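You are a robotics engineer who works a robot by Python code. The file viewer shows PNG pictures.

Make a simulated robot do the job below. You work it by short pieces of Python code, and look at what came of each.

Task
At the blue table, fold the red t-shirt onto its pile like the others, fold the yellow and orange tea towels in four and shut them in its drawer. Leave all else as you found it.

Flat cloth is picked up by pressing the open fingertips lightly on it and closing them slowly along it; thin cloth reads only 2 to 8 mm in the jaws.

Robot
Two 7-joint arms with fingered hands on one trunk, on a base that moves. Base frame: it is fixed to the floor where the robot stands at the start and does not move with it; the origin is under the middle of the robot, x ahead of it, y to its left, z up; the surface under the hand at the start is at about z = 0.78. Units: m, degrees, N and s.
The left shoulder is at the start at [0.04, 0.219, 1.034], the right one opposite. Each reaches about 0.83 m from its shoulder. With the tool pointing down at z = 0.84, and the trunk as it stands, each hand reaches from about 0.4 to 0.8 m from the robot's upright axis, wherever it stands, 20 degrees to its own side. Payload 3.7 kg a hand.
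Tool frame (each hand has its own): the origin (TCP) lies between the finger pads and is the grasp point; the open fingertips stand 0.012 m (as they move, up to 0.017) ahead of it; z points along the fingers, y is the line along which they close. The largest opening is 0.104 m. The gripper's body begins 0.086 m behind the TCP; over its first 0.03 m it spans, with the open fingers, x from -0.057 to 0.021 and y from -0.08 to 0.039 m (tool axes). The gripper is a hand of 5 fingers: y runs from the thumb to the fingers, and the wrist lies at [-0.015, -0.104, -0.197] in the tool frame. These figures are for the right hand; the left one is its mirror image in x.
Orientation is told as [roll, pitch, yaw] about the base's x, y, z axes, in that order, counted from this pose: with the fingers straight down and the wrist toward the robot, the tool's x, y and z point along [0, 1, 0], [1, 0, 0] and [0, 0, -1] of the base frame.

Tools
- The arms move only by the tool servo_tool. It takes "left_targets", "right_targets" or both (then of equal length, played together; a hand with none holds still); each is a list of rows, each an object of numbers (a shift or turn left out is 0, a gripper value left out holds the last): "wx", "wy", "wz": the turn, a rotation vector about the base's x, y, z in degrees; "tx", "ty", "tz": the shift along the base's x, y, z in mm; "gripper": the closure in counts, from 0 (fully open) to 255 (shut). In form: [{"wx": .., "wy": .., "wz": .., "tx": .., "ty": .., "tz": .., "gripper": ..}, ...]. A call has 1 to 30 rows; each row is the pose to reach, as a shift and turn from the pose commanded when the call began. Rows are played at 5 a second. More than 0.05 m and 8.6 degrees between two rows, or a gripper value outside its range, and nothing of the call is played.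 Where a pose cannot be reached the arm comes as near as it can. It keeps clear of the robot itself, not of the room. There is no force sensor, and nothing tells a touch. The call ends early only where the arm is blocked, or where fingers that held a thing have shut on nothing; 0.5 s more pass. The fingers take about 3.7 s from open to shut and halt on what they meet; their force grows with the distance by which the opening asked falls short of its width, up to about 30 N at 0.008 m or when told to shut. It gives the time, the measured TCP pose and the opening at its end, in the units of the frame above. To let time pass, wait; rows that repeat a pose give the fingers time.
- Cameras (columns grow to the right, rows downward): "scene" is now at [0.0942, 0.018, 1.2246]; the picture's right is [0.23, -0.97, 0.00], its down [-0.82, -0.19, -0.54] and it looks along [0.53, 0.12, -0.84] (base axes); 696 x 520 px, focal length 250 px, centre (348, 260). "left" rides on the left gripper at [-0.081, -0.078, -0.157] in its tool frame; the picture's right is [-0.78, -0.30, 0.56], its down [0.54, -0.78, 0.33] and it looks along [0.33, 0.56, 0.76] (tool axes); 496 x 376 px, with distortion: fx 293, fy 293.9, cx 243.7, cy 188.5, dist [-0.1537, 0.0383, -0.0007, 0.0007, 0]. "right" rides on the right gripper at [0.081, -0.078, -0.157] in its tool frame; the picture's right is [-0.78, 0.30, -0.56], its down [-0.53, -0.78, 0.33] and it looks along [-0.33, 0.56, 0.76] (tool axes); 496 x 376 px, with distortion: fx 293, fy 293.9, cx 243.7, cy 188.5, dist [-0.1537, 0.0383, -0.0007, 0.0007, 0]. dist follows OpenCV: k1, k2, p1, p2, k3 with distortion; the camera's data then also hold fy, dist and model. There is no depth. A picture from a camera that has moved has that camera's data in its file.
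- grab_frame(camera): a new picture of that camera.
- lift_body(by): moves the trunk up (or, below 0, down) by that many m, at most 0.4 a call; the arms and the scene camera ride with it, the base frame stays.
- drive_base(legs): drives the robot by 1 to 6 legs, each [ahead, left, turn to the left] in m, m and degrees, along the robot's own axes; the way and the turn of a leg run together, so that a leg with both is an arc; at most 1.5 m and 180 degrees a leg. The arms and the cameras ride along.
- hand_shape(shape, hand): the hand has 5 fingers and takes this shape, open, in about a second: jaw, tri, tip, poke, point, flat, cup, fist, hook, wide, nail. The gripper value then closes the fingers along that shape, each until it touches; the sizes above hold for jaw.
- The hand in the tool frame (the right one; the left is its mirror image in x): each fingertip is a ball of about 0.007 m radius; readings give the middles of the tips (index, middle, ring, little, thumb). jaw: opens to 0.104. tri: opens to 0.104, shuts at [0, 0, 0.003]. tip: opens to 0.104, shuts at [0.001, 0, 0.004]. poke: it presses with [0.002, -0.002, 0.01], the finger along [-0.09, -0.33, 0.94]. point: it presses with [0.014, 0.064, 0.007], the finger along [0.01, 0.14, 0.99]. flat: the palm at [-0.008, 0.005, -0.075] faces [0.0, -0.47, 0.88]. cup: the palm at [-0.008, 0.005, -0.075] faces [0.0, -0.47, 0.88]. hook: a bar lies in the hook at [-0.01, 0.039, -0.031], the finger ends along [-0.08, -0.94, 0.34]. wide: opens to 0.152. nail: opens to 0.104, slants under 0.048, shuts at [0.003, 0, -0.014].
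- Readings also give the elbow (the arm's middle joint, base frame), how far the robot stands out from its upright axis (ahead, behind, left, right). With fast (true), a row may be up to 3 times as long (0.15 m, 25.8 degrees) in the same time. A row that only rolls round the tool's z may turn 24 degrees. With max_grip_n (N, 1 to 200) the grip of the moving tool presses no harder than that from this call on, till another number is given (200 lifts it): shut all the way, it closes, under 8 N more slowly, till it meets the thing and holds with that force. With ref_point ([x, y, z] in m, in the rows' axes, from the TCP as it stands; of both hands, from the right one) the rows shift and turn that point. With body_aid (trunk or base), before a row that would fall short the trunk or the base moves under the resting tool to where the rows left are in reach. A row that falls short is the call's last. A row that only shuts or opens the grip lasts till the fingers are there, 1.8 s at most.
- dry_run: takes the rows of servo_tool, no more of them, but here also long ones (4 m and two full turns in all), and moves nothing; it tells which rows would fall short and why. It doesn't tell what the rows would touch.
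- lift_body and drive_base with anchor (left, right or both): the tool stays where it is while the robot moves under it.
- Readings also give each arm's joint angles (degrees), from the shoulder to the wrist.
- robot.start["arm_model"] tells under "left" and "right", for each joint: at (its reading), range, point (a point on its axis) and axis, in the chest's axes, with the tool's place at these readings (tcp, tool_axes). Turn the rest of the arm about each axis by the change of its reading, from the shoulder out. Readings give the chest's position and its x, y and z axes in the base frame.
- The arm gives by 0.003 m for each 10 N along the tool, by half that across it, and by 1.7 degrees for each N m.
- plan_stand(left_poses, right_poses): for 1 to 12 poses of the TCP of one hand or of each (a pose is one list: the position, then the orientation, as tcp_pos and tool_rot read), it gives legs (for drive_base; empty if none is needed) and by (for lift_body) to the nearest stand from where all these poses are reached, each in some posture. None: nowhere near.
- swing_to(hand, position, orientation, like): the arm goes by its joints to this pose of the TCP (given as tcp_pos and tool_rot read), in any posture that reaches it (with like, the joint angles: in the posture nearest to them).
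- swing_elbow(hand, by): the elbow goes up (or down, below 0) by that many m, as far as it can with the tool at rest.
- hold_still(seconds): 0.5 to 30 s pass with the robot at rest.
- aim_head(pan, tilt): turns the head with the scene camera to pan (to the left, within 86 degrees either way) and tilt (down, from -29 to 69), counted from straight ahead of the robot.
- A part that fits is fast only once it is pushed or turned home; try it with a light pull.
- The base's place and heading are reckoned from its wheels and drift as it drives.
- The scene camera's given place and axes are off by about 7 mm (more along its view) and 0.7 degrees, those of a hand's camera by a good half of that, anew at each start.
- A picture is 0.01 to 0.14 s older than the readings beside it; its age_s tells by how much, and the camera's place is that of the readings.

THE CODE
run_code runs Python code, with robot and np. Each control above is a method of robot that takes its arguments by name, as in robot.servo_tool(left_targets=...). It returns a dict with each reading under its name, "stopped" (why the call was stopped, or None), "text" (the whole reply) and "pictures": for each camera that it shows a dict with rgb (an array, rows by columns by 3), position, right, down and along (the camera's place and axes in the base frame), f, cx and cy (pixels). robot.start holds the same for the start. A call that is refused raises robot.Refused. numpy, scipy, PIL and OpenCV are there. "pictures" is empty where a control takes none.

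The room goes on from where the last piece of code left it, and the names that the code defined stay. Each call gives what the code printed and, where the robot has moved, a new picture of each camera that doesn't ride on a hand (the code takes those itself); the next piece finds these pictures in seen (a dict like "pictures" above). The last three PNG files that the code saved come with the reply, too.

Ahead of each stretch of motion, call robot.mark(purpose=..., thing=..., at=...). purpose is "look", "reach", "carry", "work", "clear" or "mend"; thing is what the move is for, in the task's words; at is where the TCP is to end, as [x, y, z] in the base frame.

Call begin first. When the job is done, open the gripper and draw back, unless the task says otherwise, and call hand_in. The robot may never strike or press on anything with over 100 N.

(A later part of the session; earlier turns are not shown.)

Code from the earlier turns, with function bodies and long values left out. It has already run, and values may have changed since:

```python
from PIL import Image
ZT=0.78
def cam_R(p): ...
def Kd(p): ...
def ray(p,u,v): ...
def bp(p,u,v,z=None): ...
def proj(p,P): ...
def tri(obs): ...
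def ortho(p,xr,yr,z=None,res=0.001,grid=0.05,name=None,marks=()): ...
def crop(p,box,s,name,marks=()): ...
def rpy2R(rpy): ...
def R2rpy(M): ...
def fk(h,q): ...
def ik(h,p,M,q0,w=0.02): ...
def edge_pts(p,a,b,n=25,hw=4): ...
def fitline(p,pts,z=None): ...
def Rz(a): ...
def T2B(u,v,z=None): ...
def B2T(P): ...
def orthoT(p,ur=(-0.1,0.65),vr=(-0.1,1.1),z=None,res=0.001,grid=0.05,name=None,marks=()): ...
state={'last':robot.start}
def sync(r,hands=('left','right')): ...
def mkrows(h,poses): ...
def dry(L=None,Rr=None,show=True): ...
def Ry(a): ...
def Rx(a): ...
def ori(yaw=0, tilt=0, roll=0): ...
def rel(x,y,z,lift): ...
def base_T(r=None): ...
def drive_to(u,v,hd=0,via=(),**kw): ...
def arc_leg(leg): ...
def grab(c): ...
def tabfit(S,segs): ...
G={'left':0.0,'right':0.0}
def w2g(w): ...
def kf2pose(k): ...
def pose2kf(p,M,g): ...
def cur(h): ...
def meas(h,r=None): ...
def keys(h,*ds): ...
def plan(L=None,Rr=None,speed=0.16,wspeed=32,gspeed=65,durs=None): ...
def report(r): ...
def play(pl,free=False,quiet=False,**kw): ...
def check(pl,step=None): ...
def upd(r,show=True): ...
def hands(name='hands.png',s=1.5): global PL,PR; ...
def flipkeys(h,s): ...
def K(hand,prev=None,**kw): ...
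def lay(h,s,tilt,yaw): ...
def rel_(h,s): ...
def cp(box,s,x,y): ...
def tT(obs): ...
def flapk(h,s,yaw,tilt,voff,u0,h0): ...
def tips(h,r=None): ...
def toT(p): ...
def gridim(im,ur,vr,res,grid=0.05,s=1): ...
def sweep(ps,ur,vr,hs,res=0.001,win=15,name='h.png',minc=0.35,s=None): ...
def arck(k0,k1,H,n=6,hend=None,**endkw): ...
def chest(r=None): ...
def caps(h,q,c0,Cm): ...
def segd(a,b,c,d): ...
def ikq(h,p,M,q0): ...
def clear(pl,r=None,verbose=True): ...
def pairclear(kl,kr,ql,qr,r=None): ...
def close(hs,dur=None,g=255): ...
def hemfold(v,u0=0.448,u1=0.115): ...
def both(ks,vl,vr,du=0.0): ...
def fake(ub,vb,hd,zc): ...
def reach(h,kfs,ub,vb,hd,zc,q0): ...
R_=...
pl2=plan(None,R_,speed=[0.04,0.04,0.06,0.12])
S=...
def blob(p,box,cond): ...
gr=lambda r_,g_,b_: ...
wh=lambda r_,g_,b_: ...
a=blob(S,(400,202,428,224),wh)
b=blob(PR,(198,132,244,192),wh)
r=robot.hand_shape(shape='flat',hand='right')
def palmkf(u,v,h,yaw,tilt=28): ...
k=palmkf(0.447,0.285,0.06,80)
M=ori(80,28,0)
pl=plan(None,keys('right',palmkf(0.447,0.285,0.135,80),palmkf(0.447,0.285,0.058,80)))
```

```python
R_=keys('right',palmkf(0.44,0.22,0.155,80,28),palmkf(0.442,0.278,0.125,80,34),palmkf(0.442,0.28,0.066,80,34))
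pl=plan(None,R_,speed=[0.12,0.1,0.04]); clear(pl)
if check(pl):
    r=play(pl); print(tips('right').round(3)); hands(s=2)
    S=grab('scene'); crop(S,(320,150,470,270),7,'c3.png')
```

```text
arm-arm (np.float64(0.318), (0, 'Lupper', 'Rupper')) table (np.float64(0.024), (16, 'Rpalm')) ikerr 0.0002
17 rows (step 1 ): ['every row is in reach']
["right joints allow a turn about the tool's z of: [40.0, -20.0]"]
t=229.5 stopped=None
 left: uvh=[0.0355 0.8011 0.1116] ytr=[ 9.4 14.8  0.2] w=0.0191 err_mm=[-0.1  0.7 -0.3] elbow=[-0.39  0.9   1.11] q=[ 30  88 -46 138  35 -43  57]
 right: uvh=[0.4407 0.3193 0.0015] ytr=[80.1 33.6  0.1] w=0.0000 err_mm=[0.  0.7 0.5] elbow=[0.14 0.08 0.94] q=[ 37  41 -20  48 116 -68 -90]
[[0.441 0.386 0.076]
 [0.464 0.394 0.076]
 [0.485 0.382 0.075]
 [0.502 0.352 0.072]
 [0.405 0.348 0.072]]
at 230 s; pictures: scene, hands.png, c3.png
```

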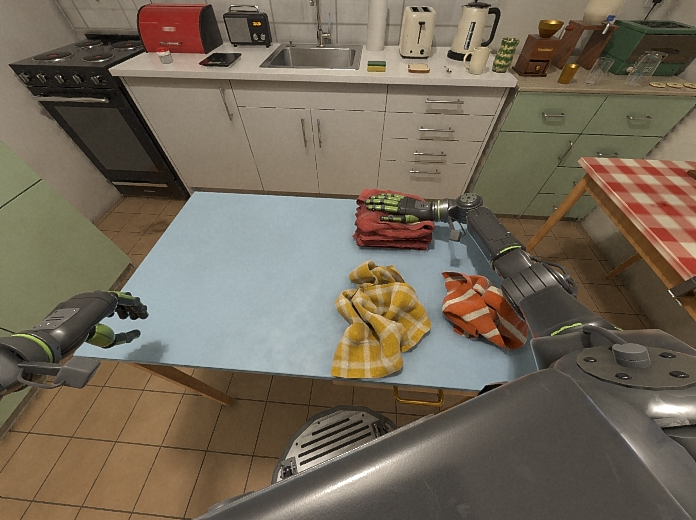

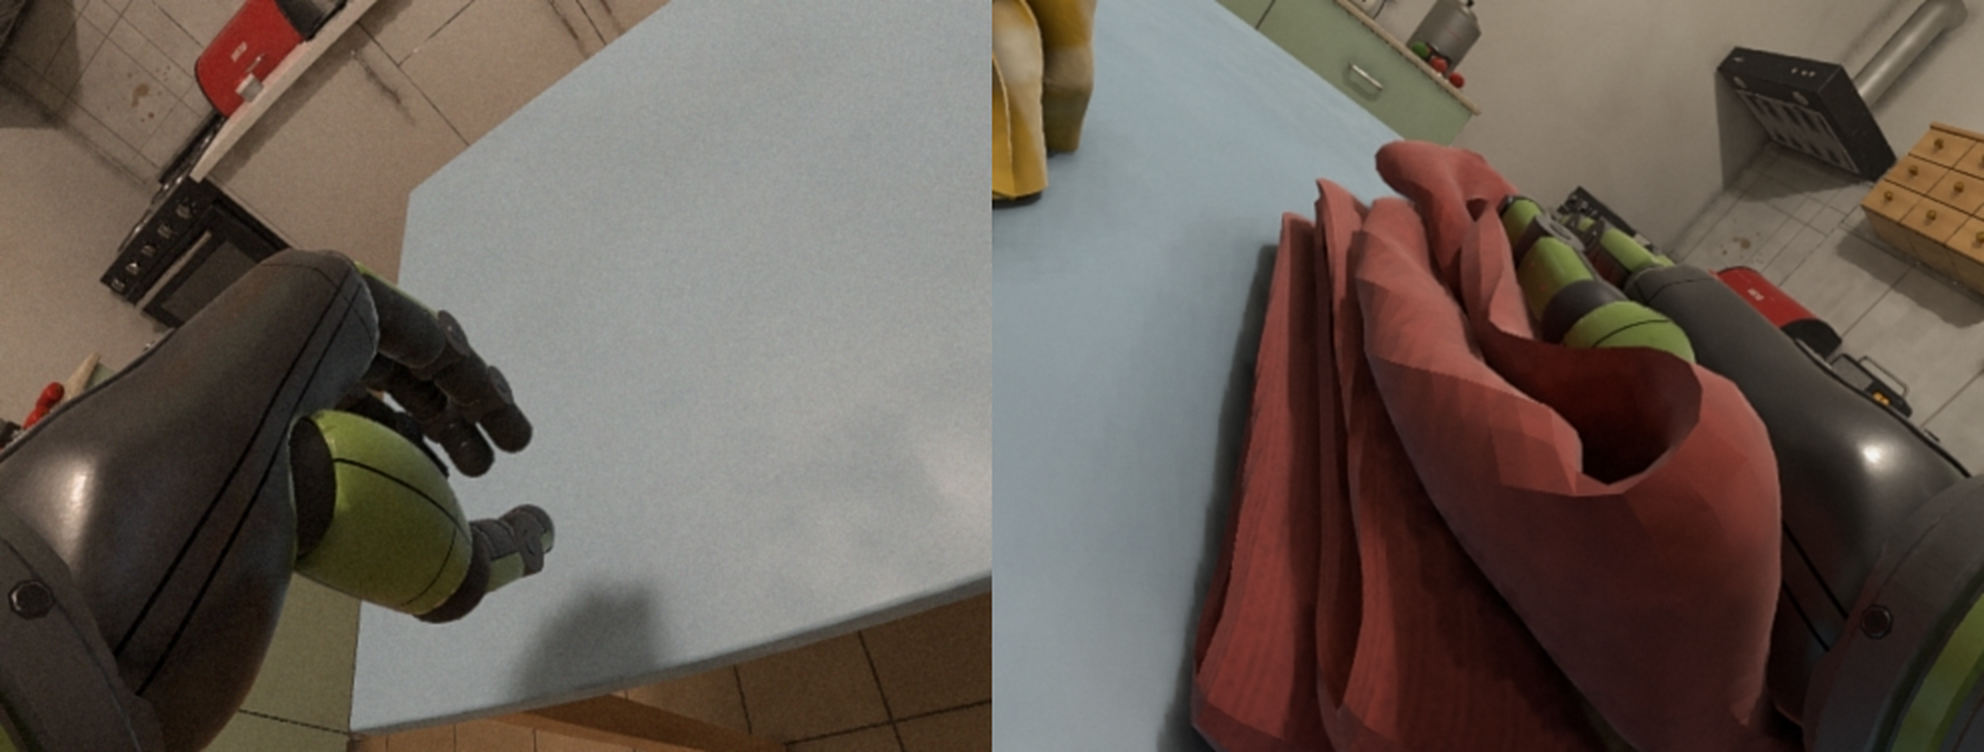

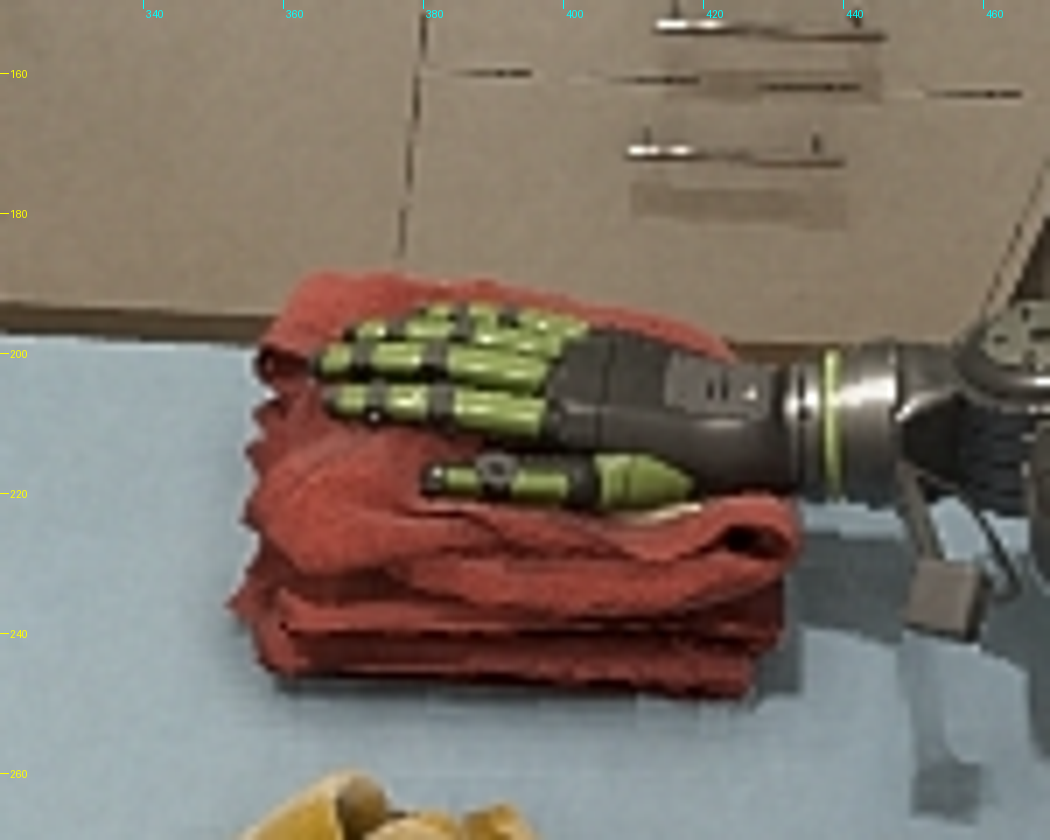

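```python
r=play(plan(None,keys('right',palmkf(0.442,0.28,0.052,80,31)),speed=0.025)); print(tips('right').round(3))
R_=keys('right',palmkf(0.44,0.28,0.105,80,31),palmkf(0.40,0.275,0.11,82,31),palmkf(0.392,0.272,0.054,84,31))
pl=plan(None,R_,speed=[0.08,0.08,0.04]); clear(pl)
if check(pl):
    r=play(pl); print(tips('right').round(3))
    S=grab('scene'); crop(S,(320,150,470,270),7,'c1.png')
    robot.mark(purpose='clear',thing='red t-shirt',at=list(T2B(0.36,0.2,0.90)))
    r=play(plan(None,keys('right',palmkf(0.39,0.27,0.115,84,28),palmkf(0.36,0.10,0.22,70,10)),speed=[0.08,0.14]),free=True); hands(s=2)
    S=grab('scene'); crop(S,(320,150,470,270),7,'c3.png')
```

```text
["right joints allow a turn about the tool's z of: [40.0, -20.0]"]
t=230.9 stopped=None
 left: uvh=[0.0353 0.8012 0.1116] ytr=[ 9.4 14.8  0.2] w=0.0191 err_mm=[-0.3  0.8 -0.3] elbow=[-0.39  0.9   1.11] q=[ 30  88 -46 138  35 -43  57]
 right: uvh=[ 0.4398  0.3158 -0.0125] ytr=[80.  31.1  0.2] w=0.0000 err_mm=[-0.2  0.6  2.4] elbow=[0.14 0.09 0.94] q=[ 37  40 -22  47 115 -68 -90]
[[0.441 0.386 0.059]
 [0.465 0.394 0.059]
 [0.485 0.381 0.058]
 [0.502 0.353 0.056]
 [0.405 0.348 0.057]]
arm-arm (np.float64(0.318), (0, 'Lupper', 'Rupper')) table (np.float64(0.012), (13, 'Rpalm')) ikerr 0.0002
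14 rows (step 1 ): ['every row is in reach']
["right joints allow a turn about the tool's z of: [40.0, -90.0]"]
t=234.7 stopped=None
 left: uvh=[0.0353 0.801  0.1117] ytr=[ 9.4 14.8  0.2] w=0.0191 err_mm=[-0.2  0.6 -0.2] elbow=[-0.39  0.9   1.11] q=[ 30  88 -46 138  35 -43  56]
 right: uvh=[ 0.3878  0.3075 -0.0118] ytr=[84.  31.2  0.1] w=0.0960 err_mm=[0.2 0.5 1.1] elbow=[0.1  0.04 0.93] q=[ 26  46 -19  63 118 -66 -87]
[[0.383 0.378 0.059]
 [0.407 0.387 0.06 ]
 [0.428 0.376 0.059]
 [0.447 0.347 0.059]
 [0.35  0.336 0.058]]
["right joints allow a turn about the tool's z of: [80.0, -120.0]"]
t=238.9 stopped=None
 left: uvh=[0.0352 0.8001 0.1116] ytr=[ 9.3 14.8  0.3] w=0.0191 err_mm=[-0.3 -0.3 -0.3] elbow=[-0.39  0.9   1.11] q=[ 24  88 -40 138  35 -43  56]
 right: uvh=[0.3552 0.111  0.1451] ytr=[70.1  9.9  0.1] w=0.0960 err_mm=[-0.1  0.6 -0.2] elbow=[ 0.04 -0.08  1.17] q=[ 10 100 -26  86 148 -54 -75]
at 239 s; pictures: scene, c1.png, hands.png, c3.png
```

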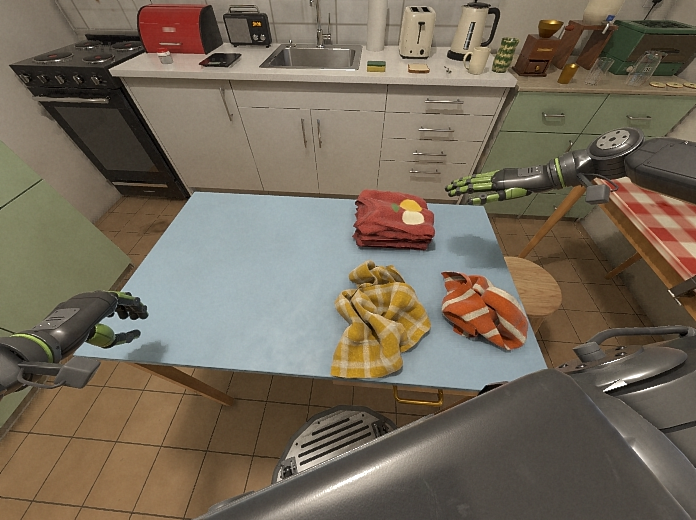

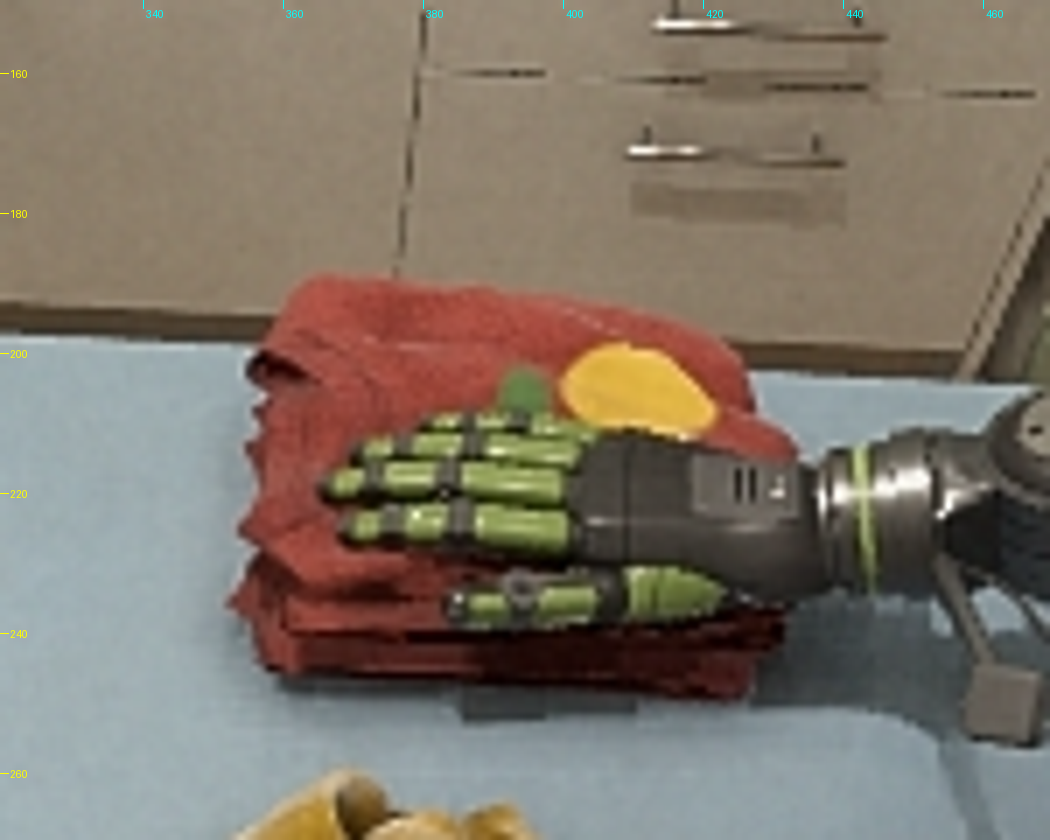

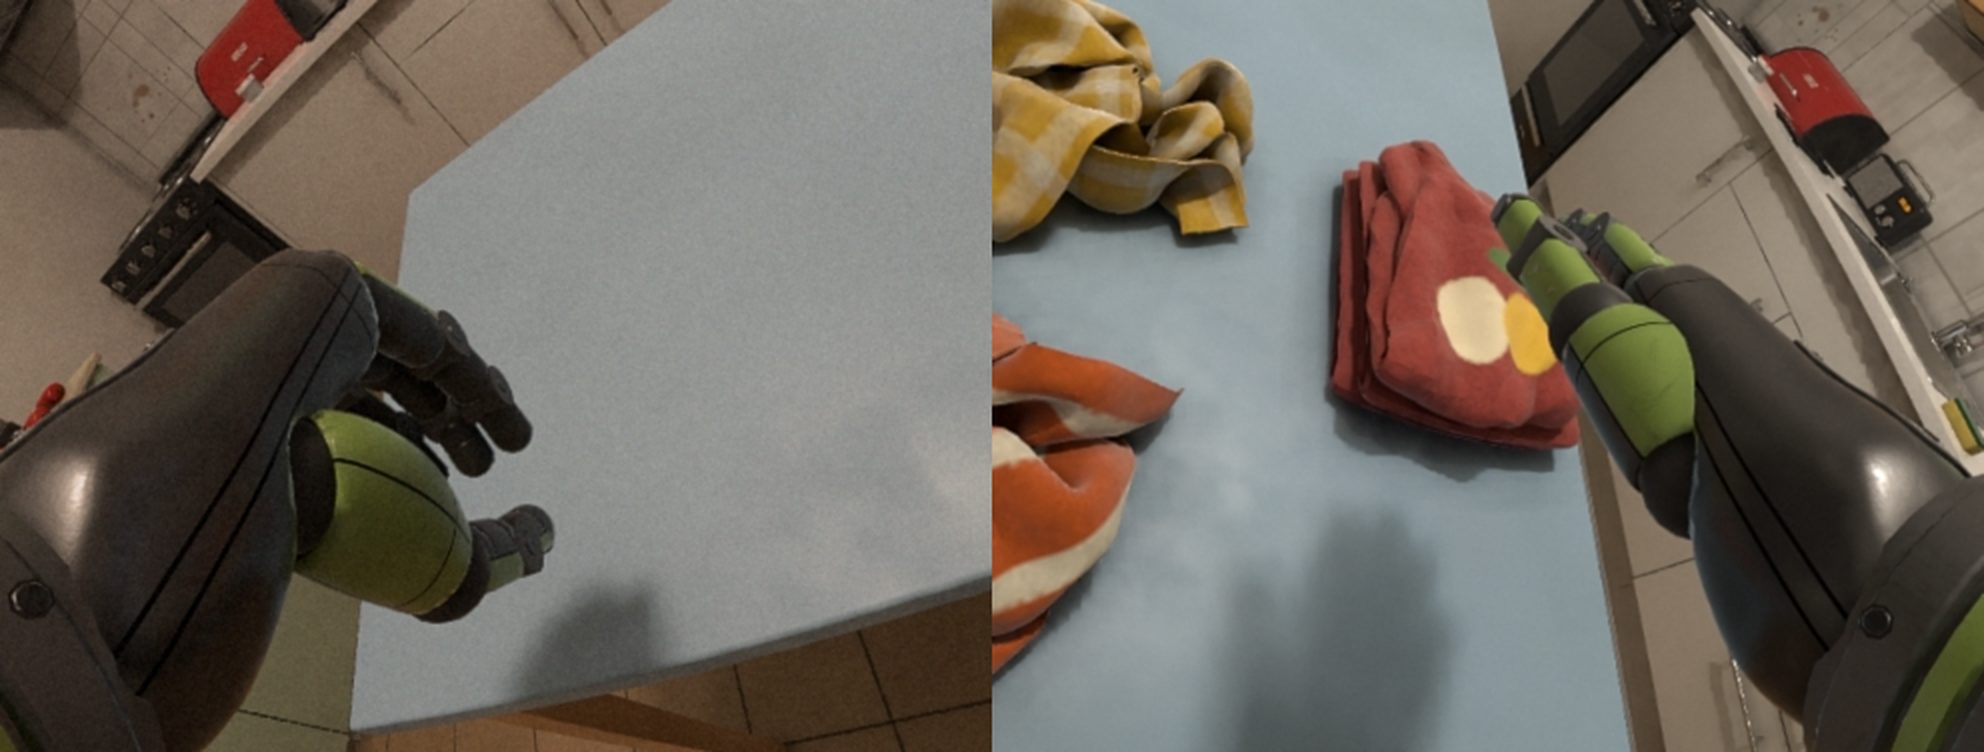

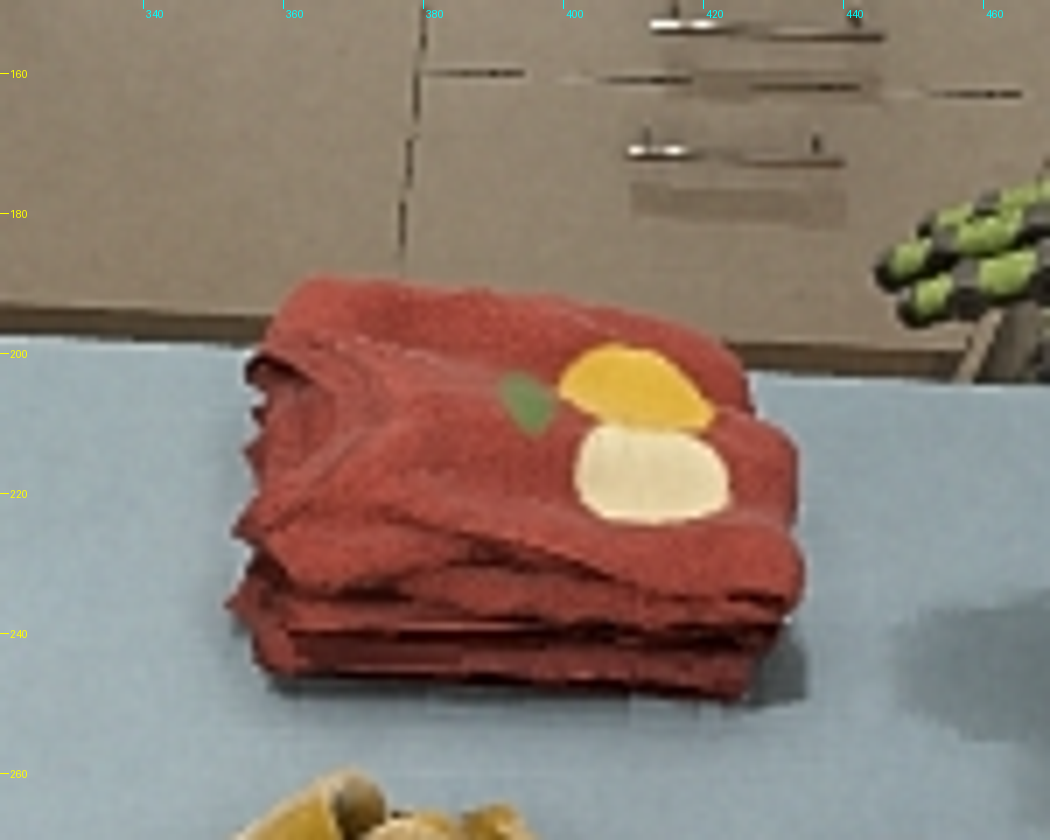

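```python
a=blob(S,(400,208,428,226),wh); b=blob(PR,(218,132,260,186),wh); print('white',tT([(S,*a[:2]),(PR,*b[:2])]))
print('near shoulder',tT([(S,363,231),(PR,200,76)]))
print('near fold corner',tT([(S,432,233),(PR,198,182)]))
orthoT(S,(0.3,0.6),(0.1,0.52),z=ZT+0.058,res=0.0005,name='o.png')
crop(S,(322,252,440,386),8,'c3.png'); crop(PR,(0,0,150,140),7,'c1.png')
```

```text
white (array([0.4221, 0.2576, 0.0641]), array([0.0056, 0.0056]))
near shoulder (array([0.3701, 0.3945, 0.0524]), array([0.0066, 0.0066]))
near fold corner (array([0.367 , 0.2091, 0.0595]), array([0.0046, 0.0046]))
at 239 s; pictures: o.png, c3.png, c1.png
```

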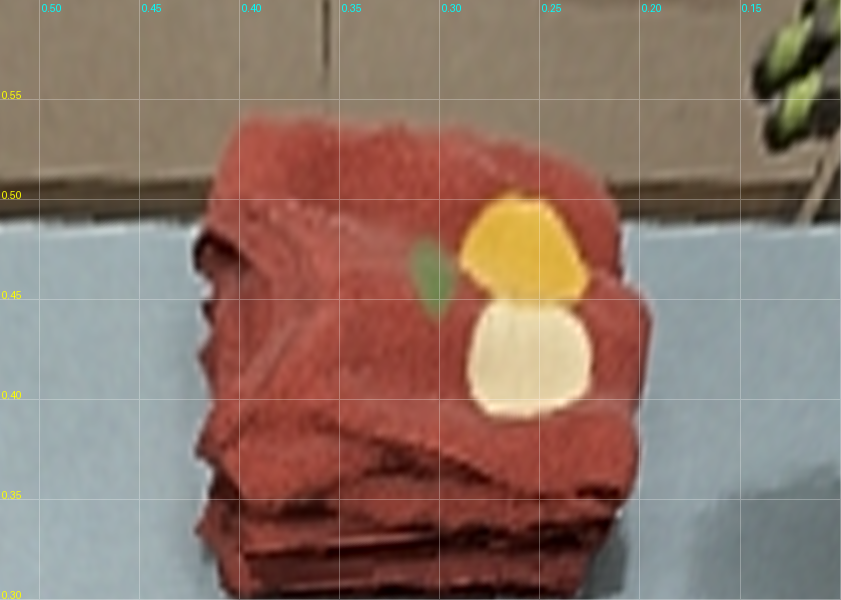

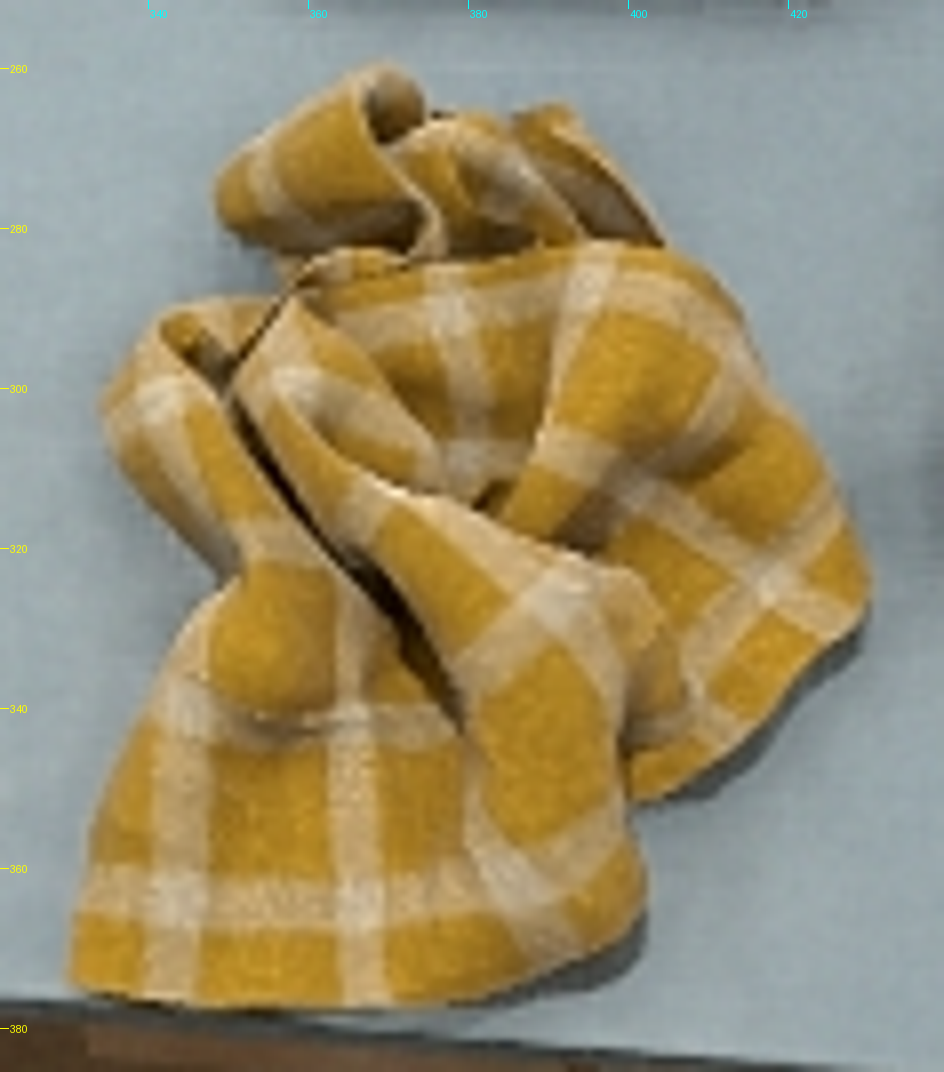

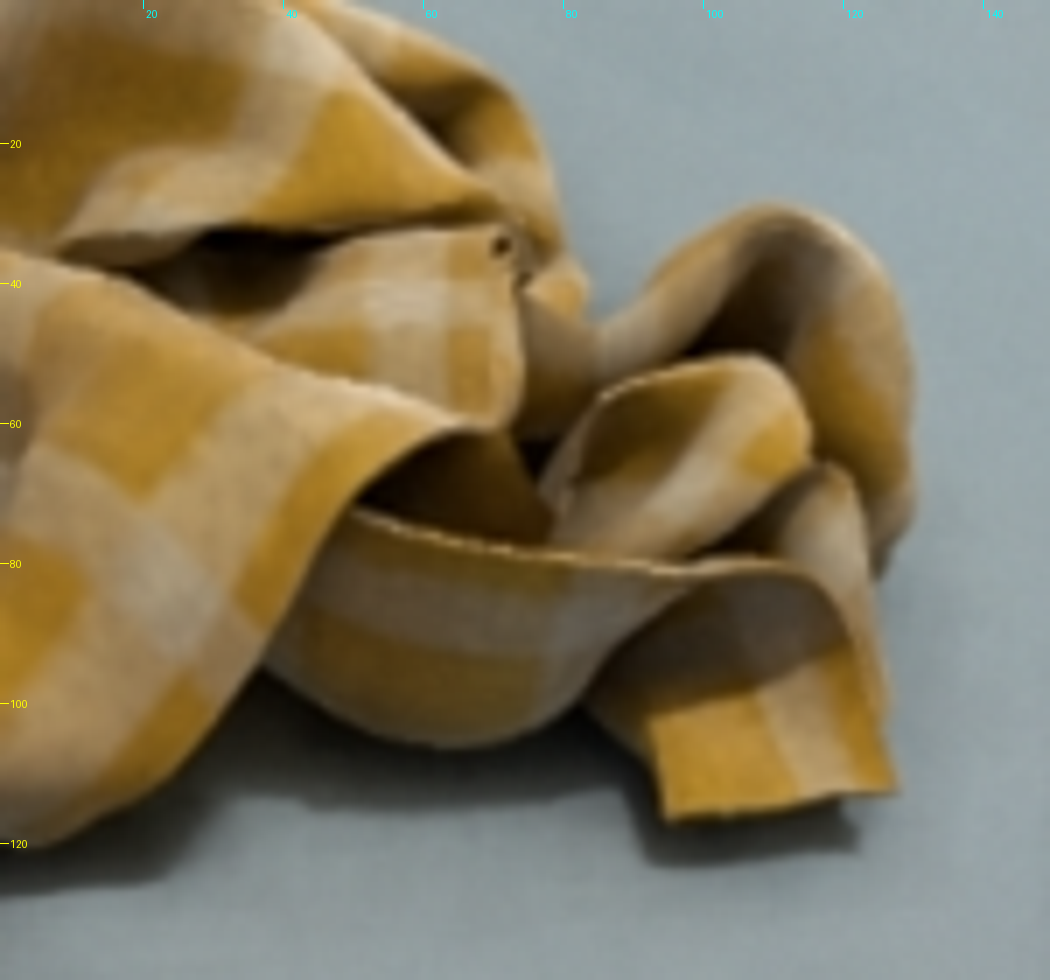

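```python
robot.mark(purpose='reach',thing='yellow tea towel (two near corners)',at=list(T2B(0.03,0.42,0.793)))
r=robot.lift_body(by=0.10); upd(r,False)
r=robot.drive_base(legs=[arc_leg(drive_to(-0.37,0.50,0)[0])]); upd(r); print(r['stopped'])
r=robot.hand_shape(shape='jaw',hand='right'); upd(r,False); G['right']=0
r=robot.aim_head(pan=0,tilt=54); state['last']=r
S=grab('scene'); orthoT(S,(-0.1,0.6),(-0.05,1.05),z=ZT,res=0.0008,name='o.png'); hands(s=2)
tabfit(S,[('near',(200,318),(330,319))]) if False else None
```

```text
t=242.8 stopped=None
 left: uvh=[0.0402 0.776  0.2116] ytr=[-15.6  14.8   0.2] w=0.0191 err_mm=[0. 0. 0.] elbow=[-0.3   1.04  1.21] q=[ 24  88 -40 138  35 -43  56]
 right: uvh=[0.0391 0.0163 0.2456] ytr=[45.1  9.9 -0. ] w=0.0960 err_mm=[0. 0. 0.] elbow=[-0.32 -0.03  1.27] q=[ 10 100 -26  86 148 -54 -75]
 base [-0.367  0.504 -0.4  ] chest z 1.223
None
at 245 s; pictures: scene, o.png, hands.png
```

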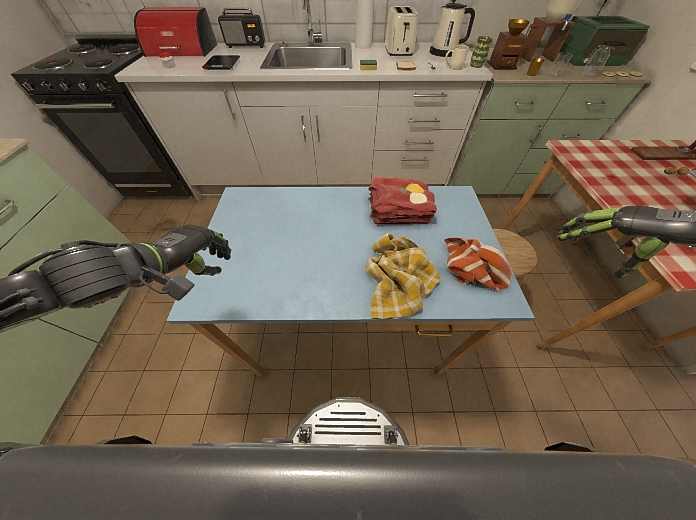

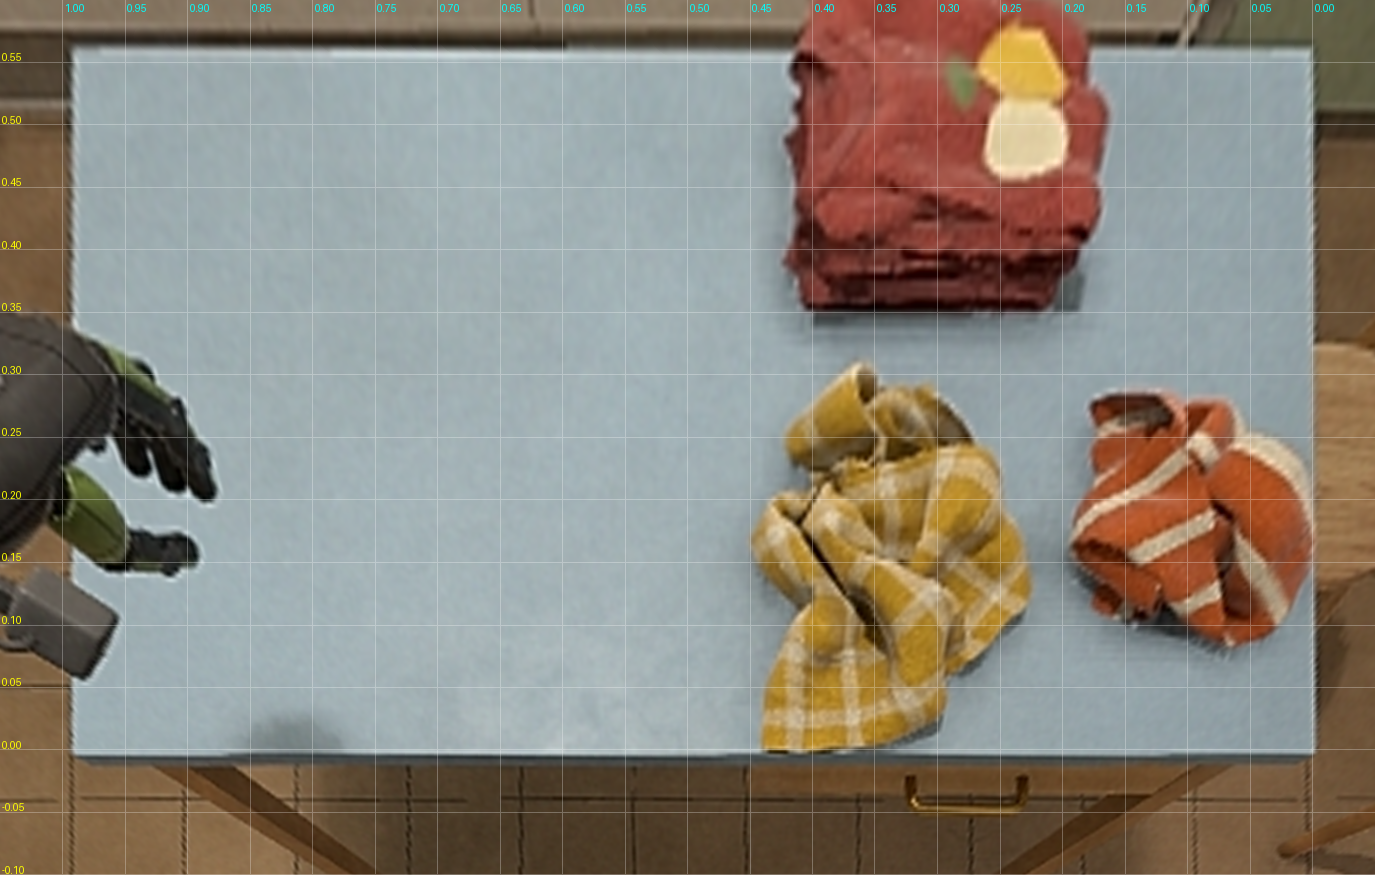

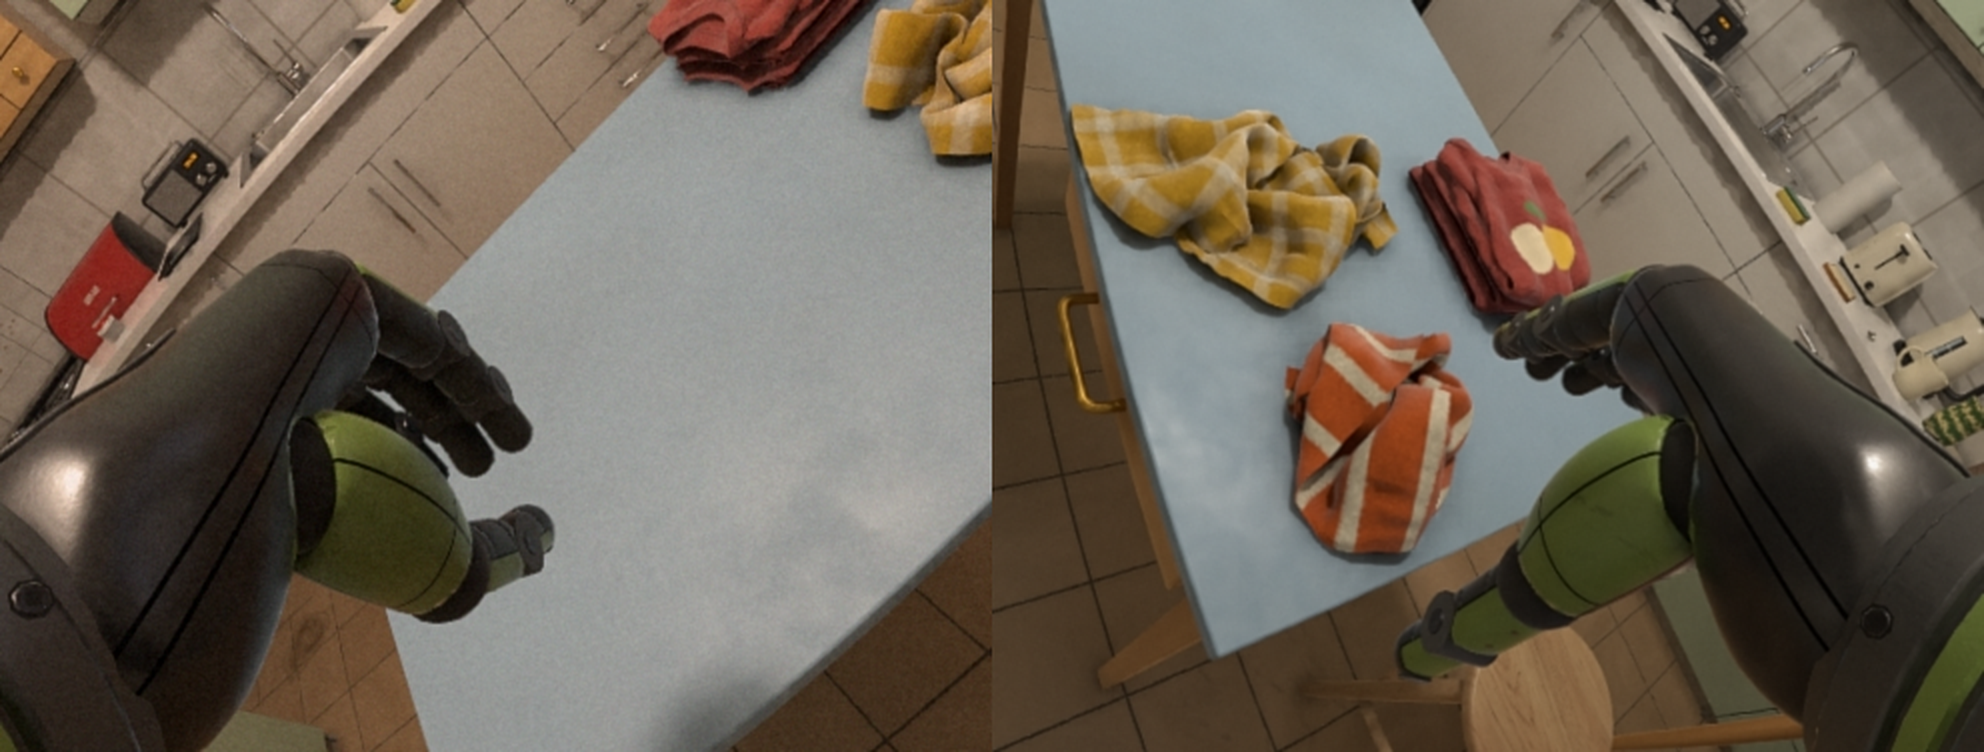

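```python
S=grab('scene'); 
Image.fromarray(S['rgb']).resize((1392,1040),Image.BICUBIC).save('s.png')
orthoT(S,(-0.08,0.6),(-0.05,1.0),ZT+0.02,0.001,name='o.png')
hands('h.png',2)
```

```text
at 245 s; pictures: s.png, o.png, h.png
```

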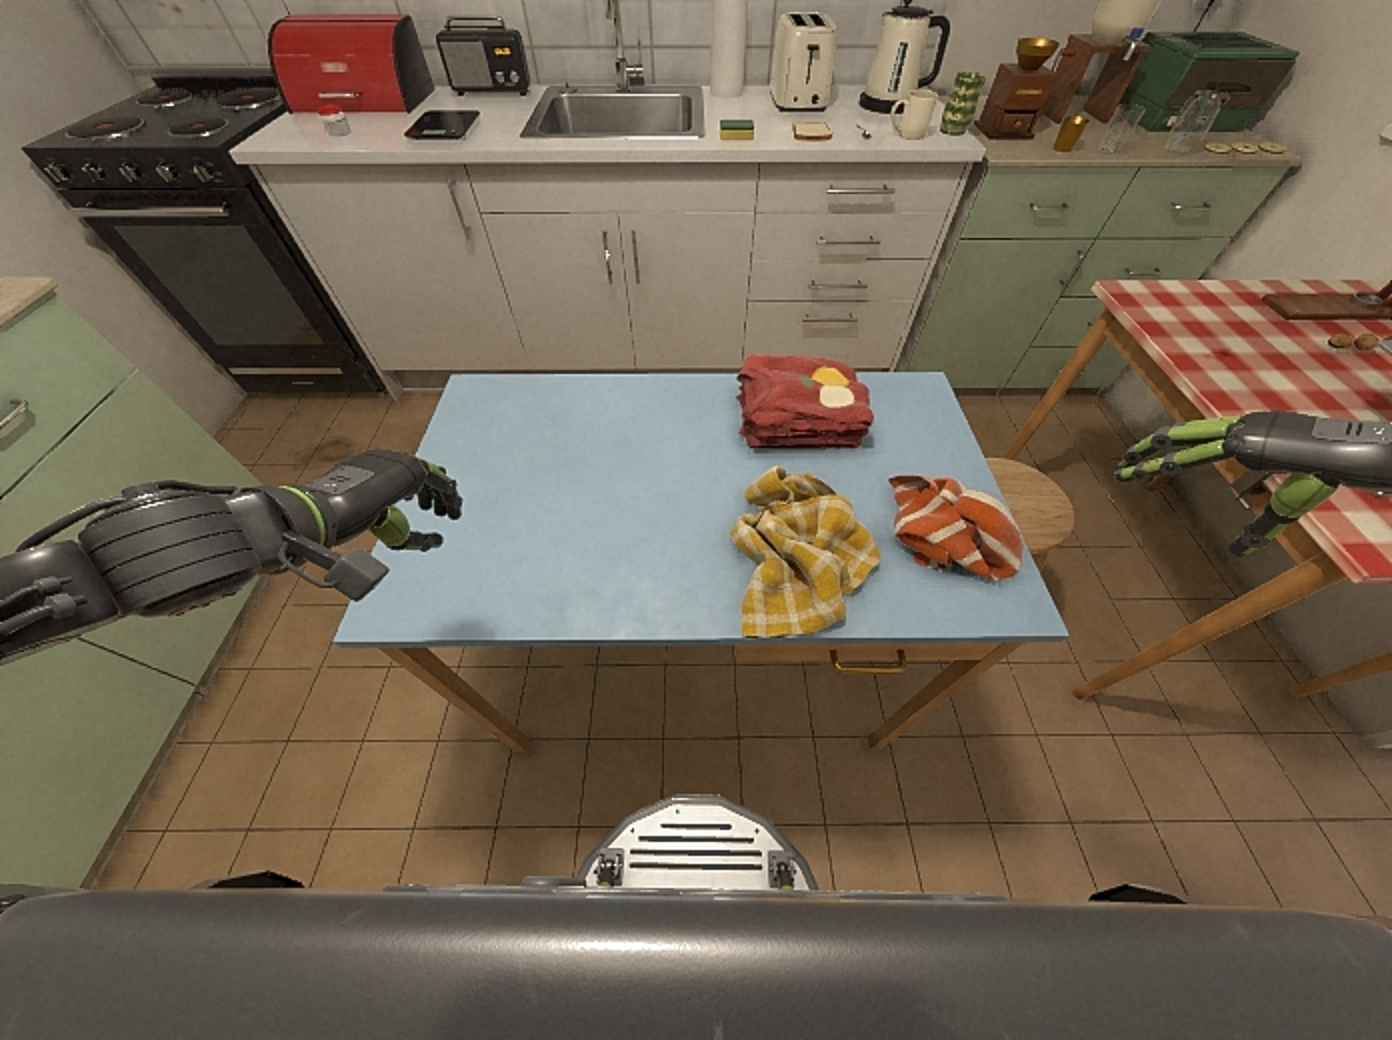

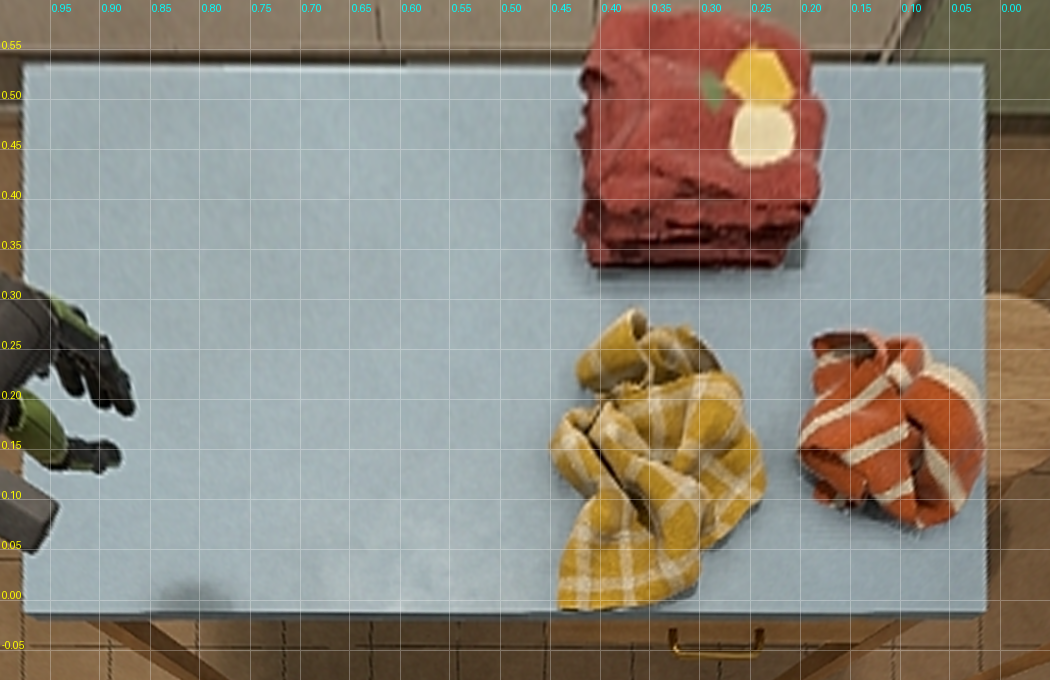

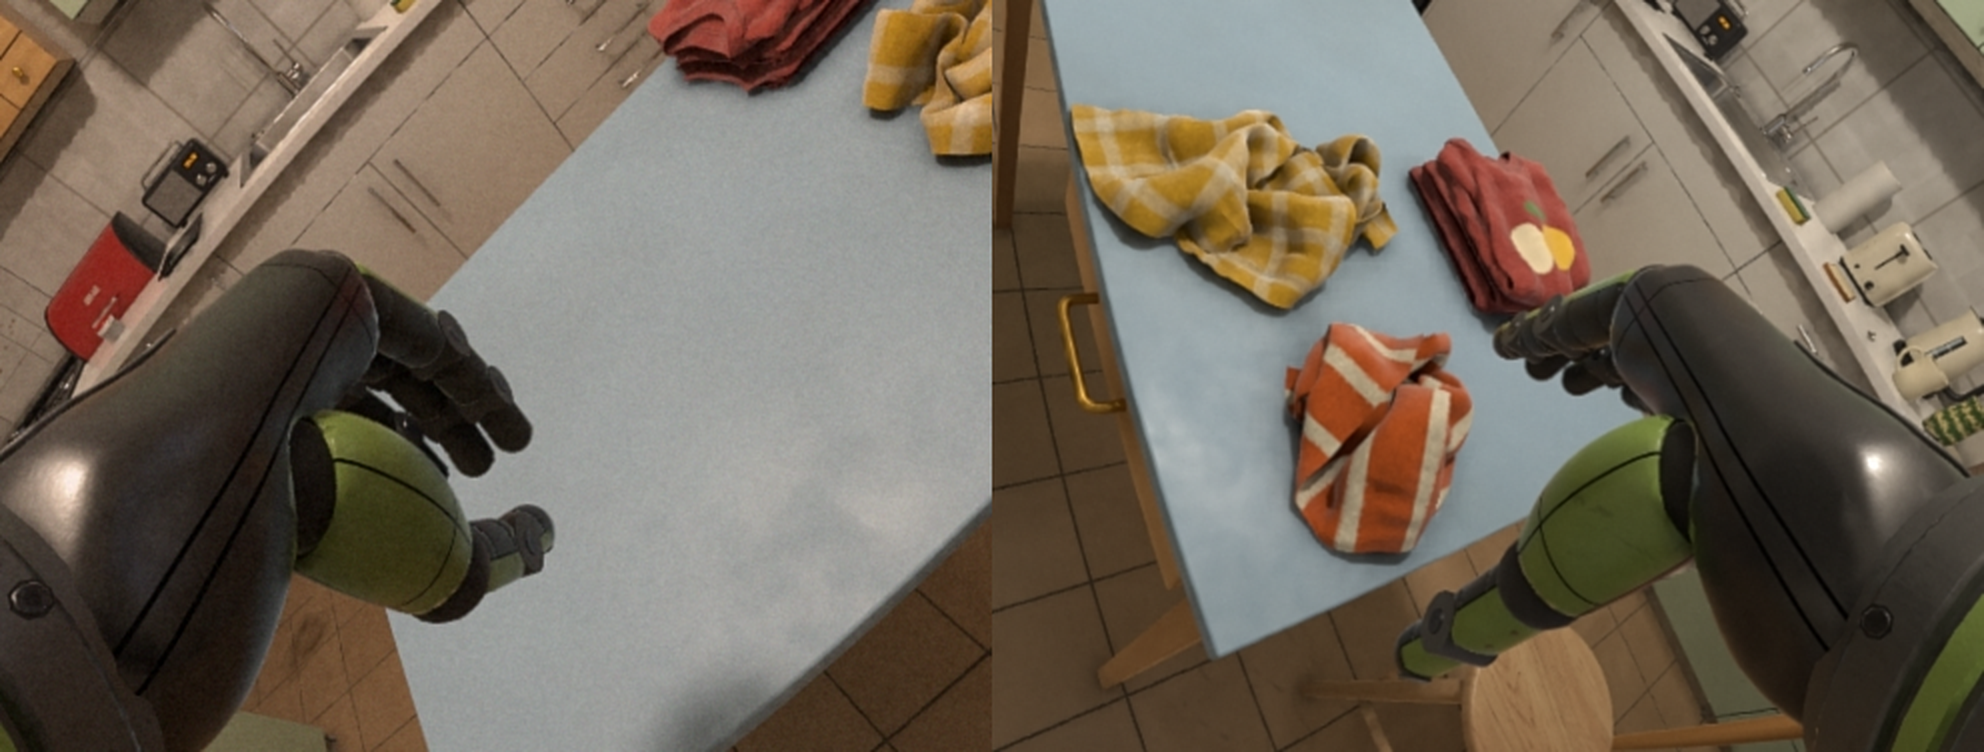

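```python
crop(S,(355,222,525,345),8,'c1.png')
crop(PR,(20,35,260,295),5,'c2.png')
orthoT(PR,(-0.06,0.34),(-0.02,0.5),ZT+0.008,0.0005,name='o.png')
```

```text
at 245 s; pictures: c1.png, c2.png, o.png
```

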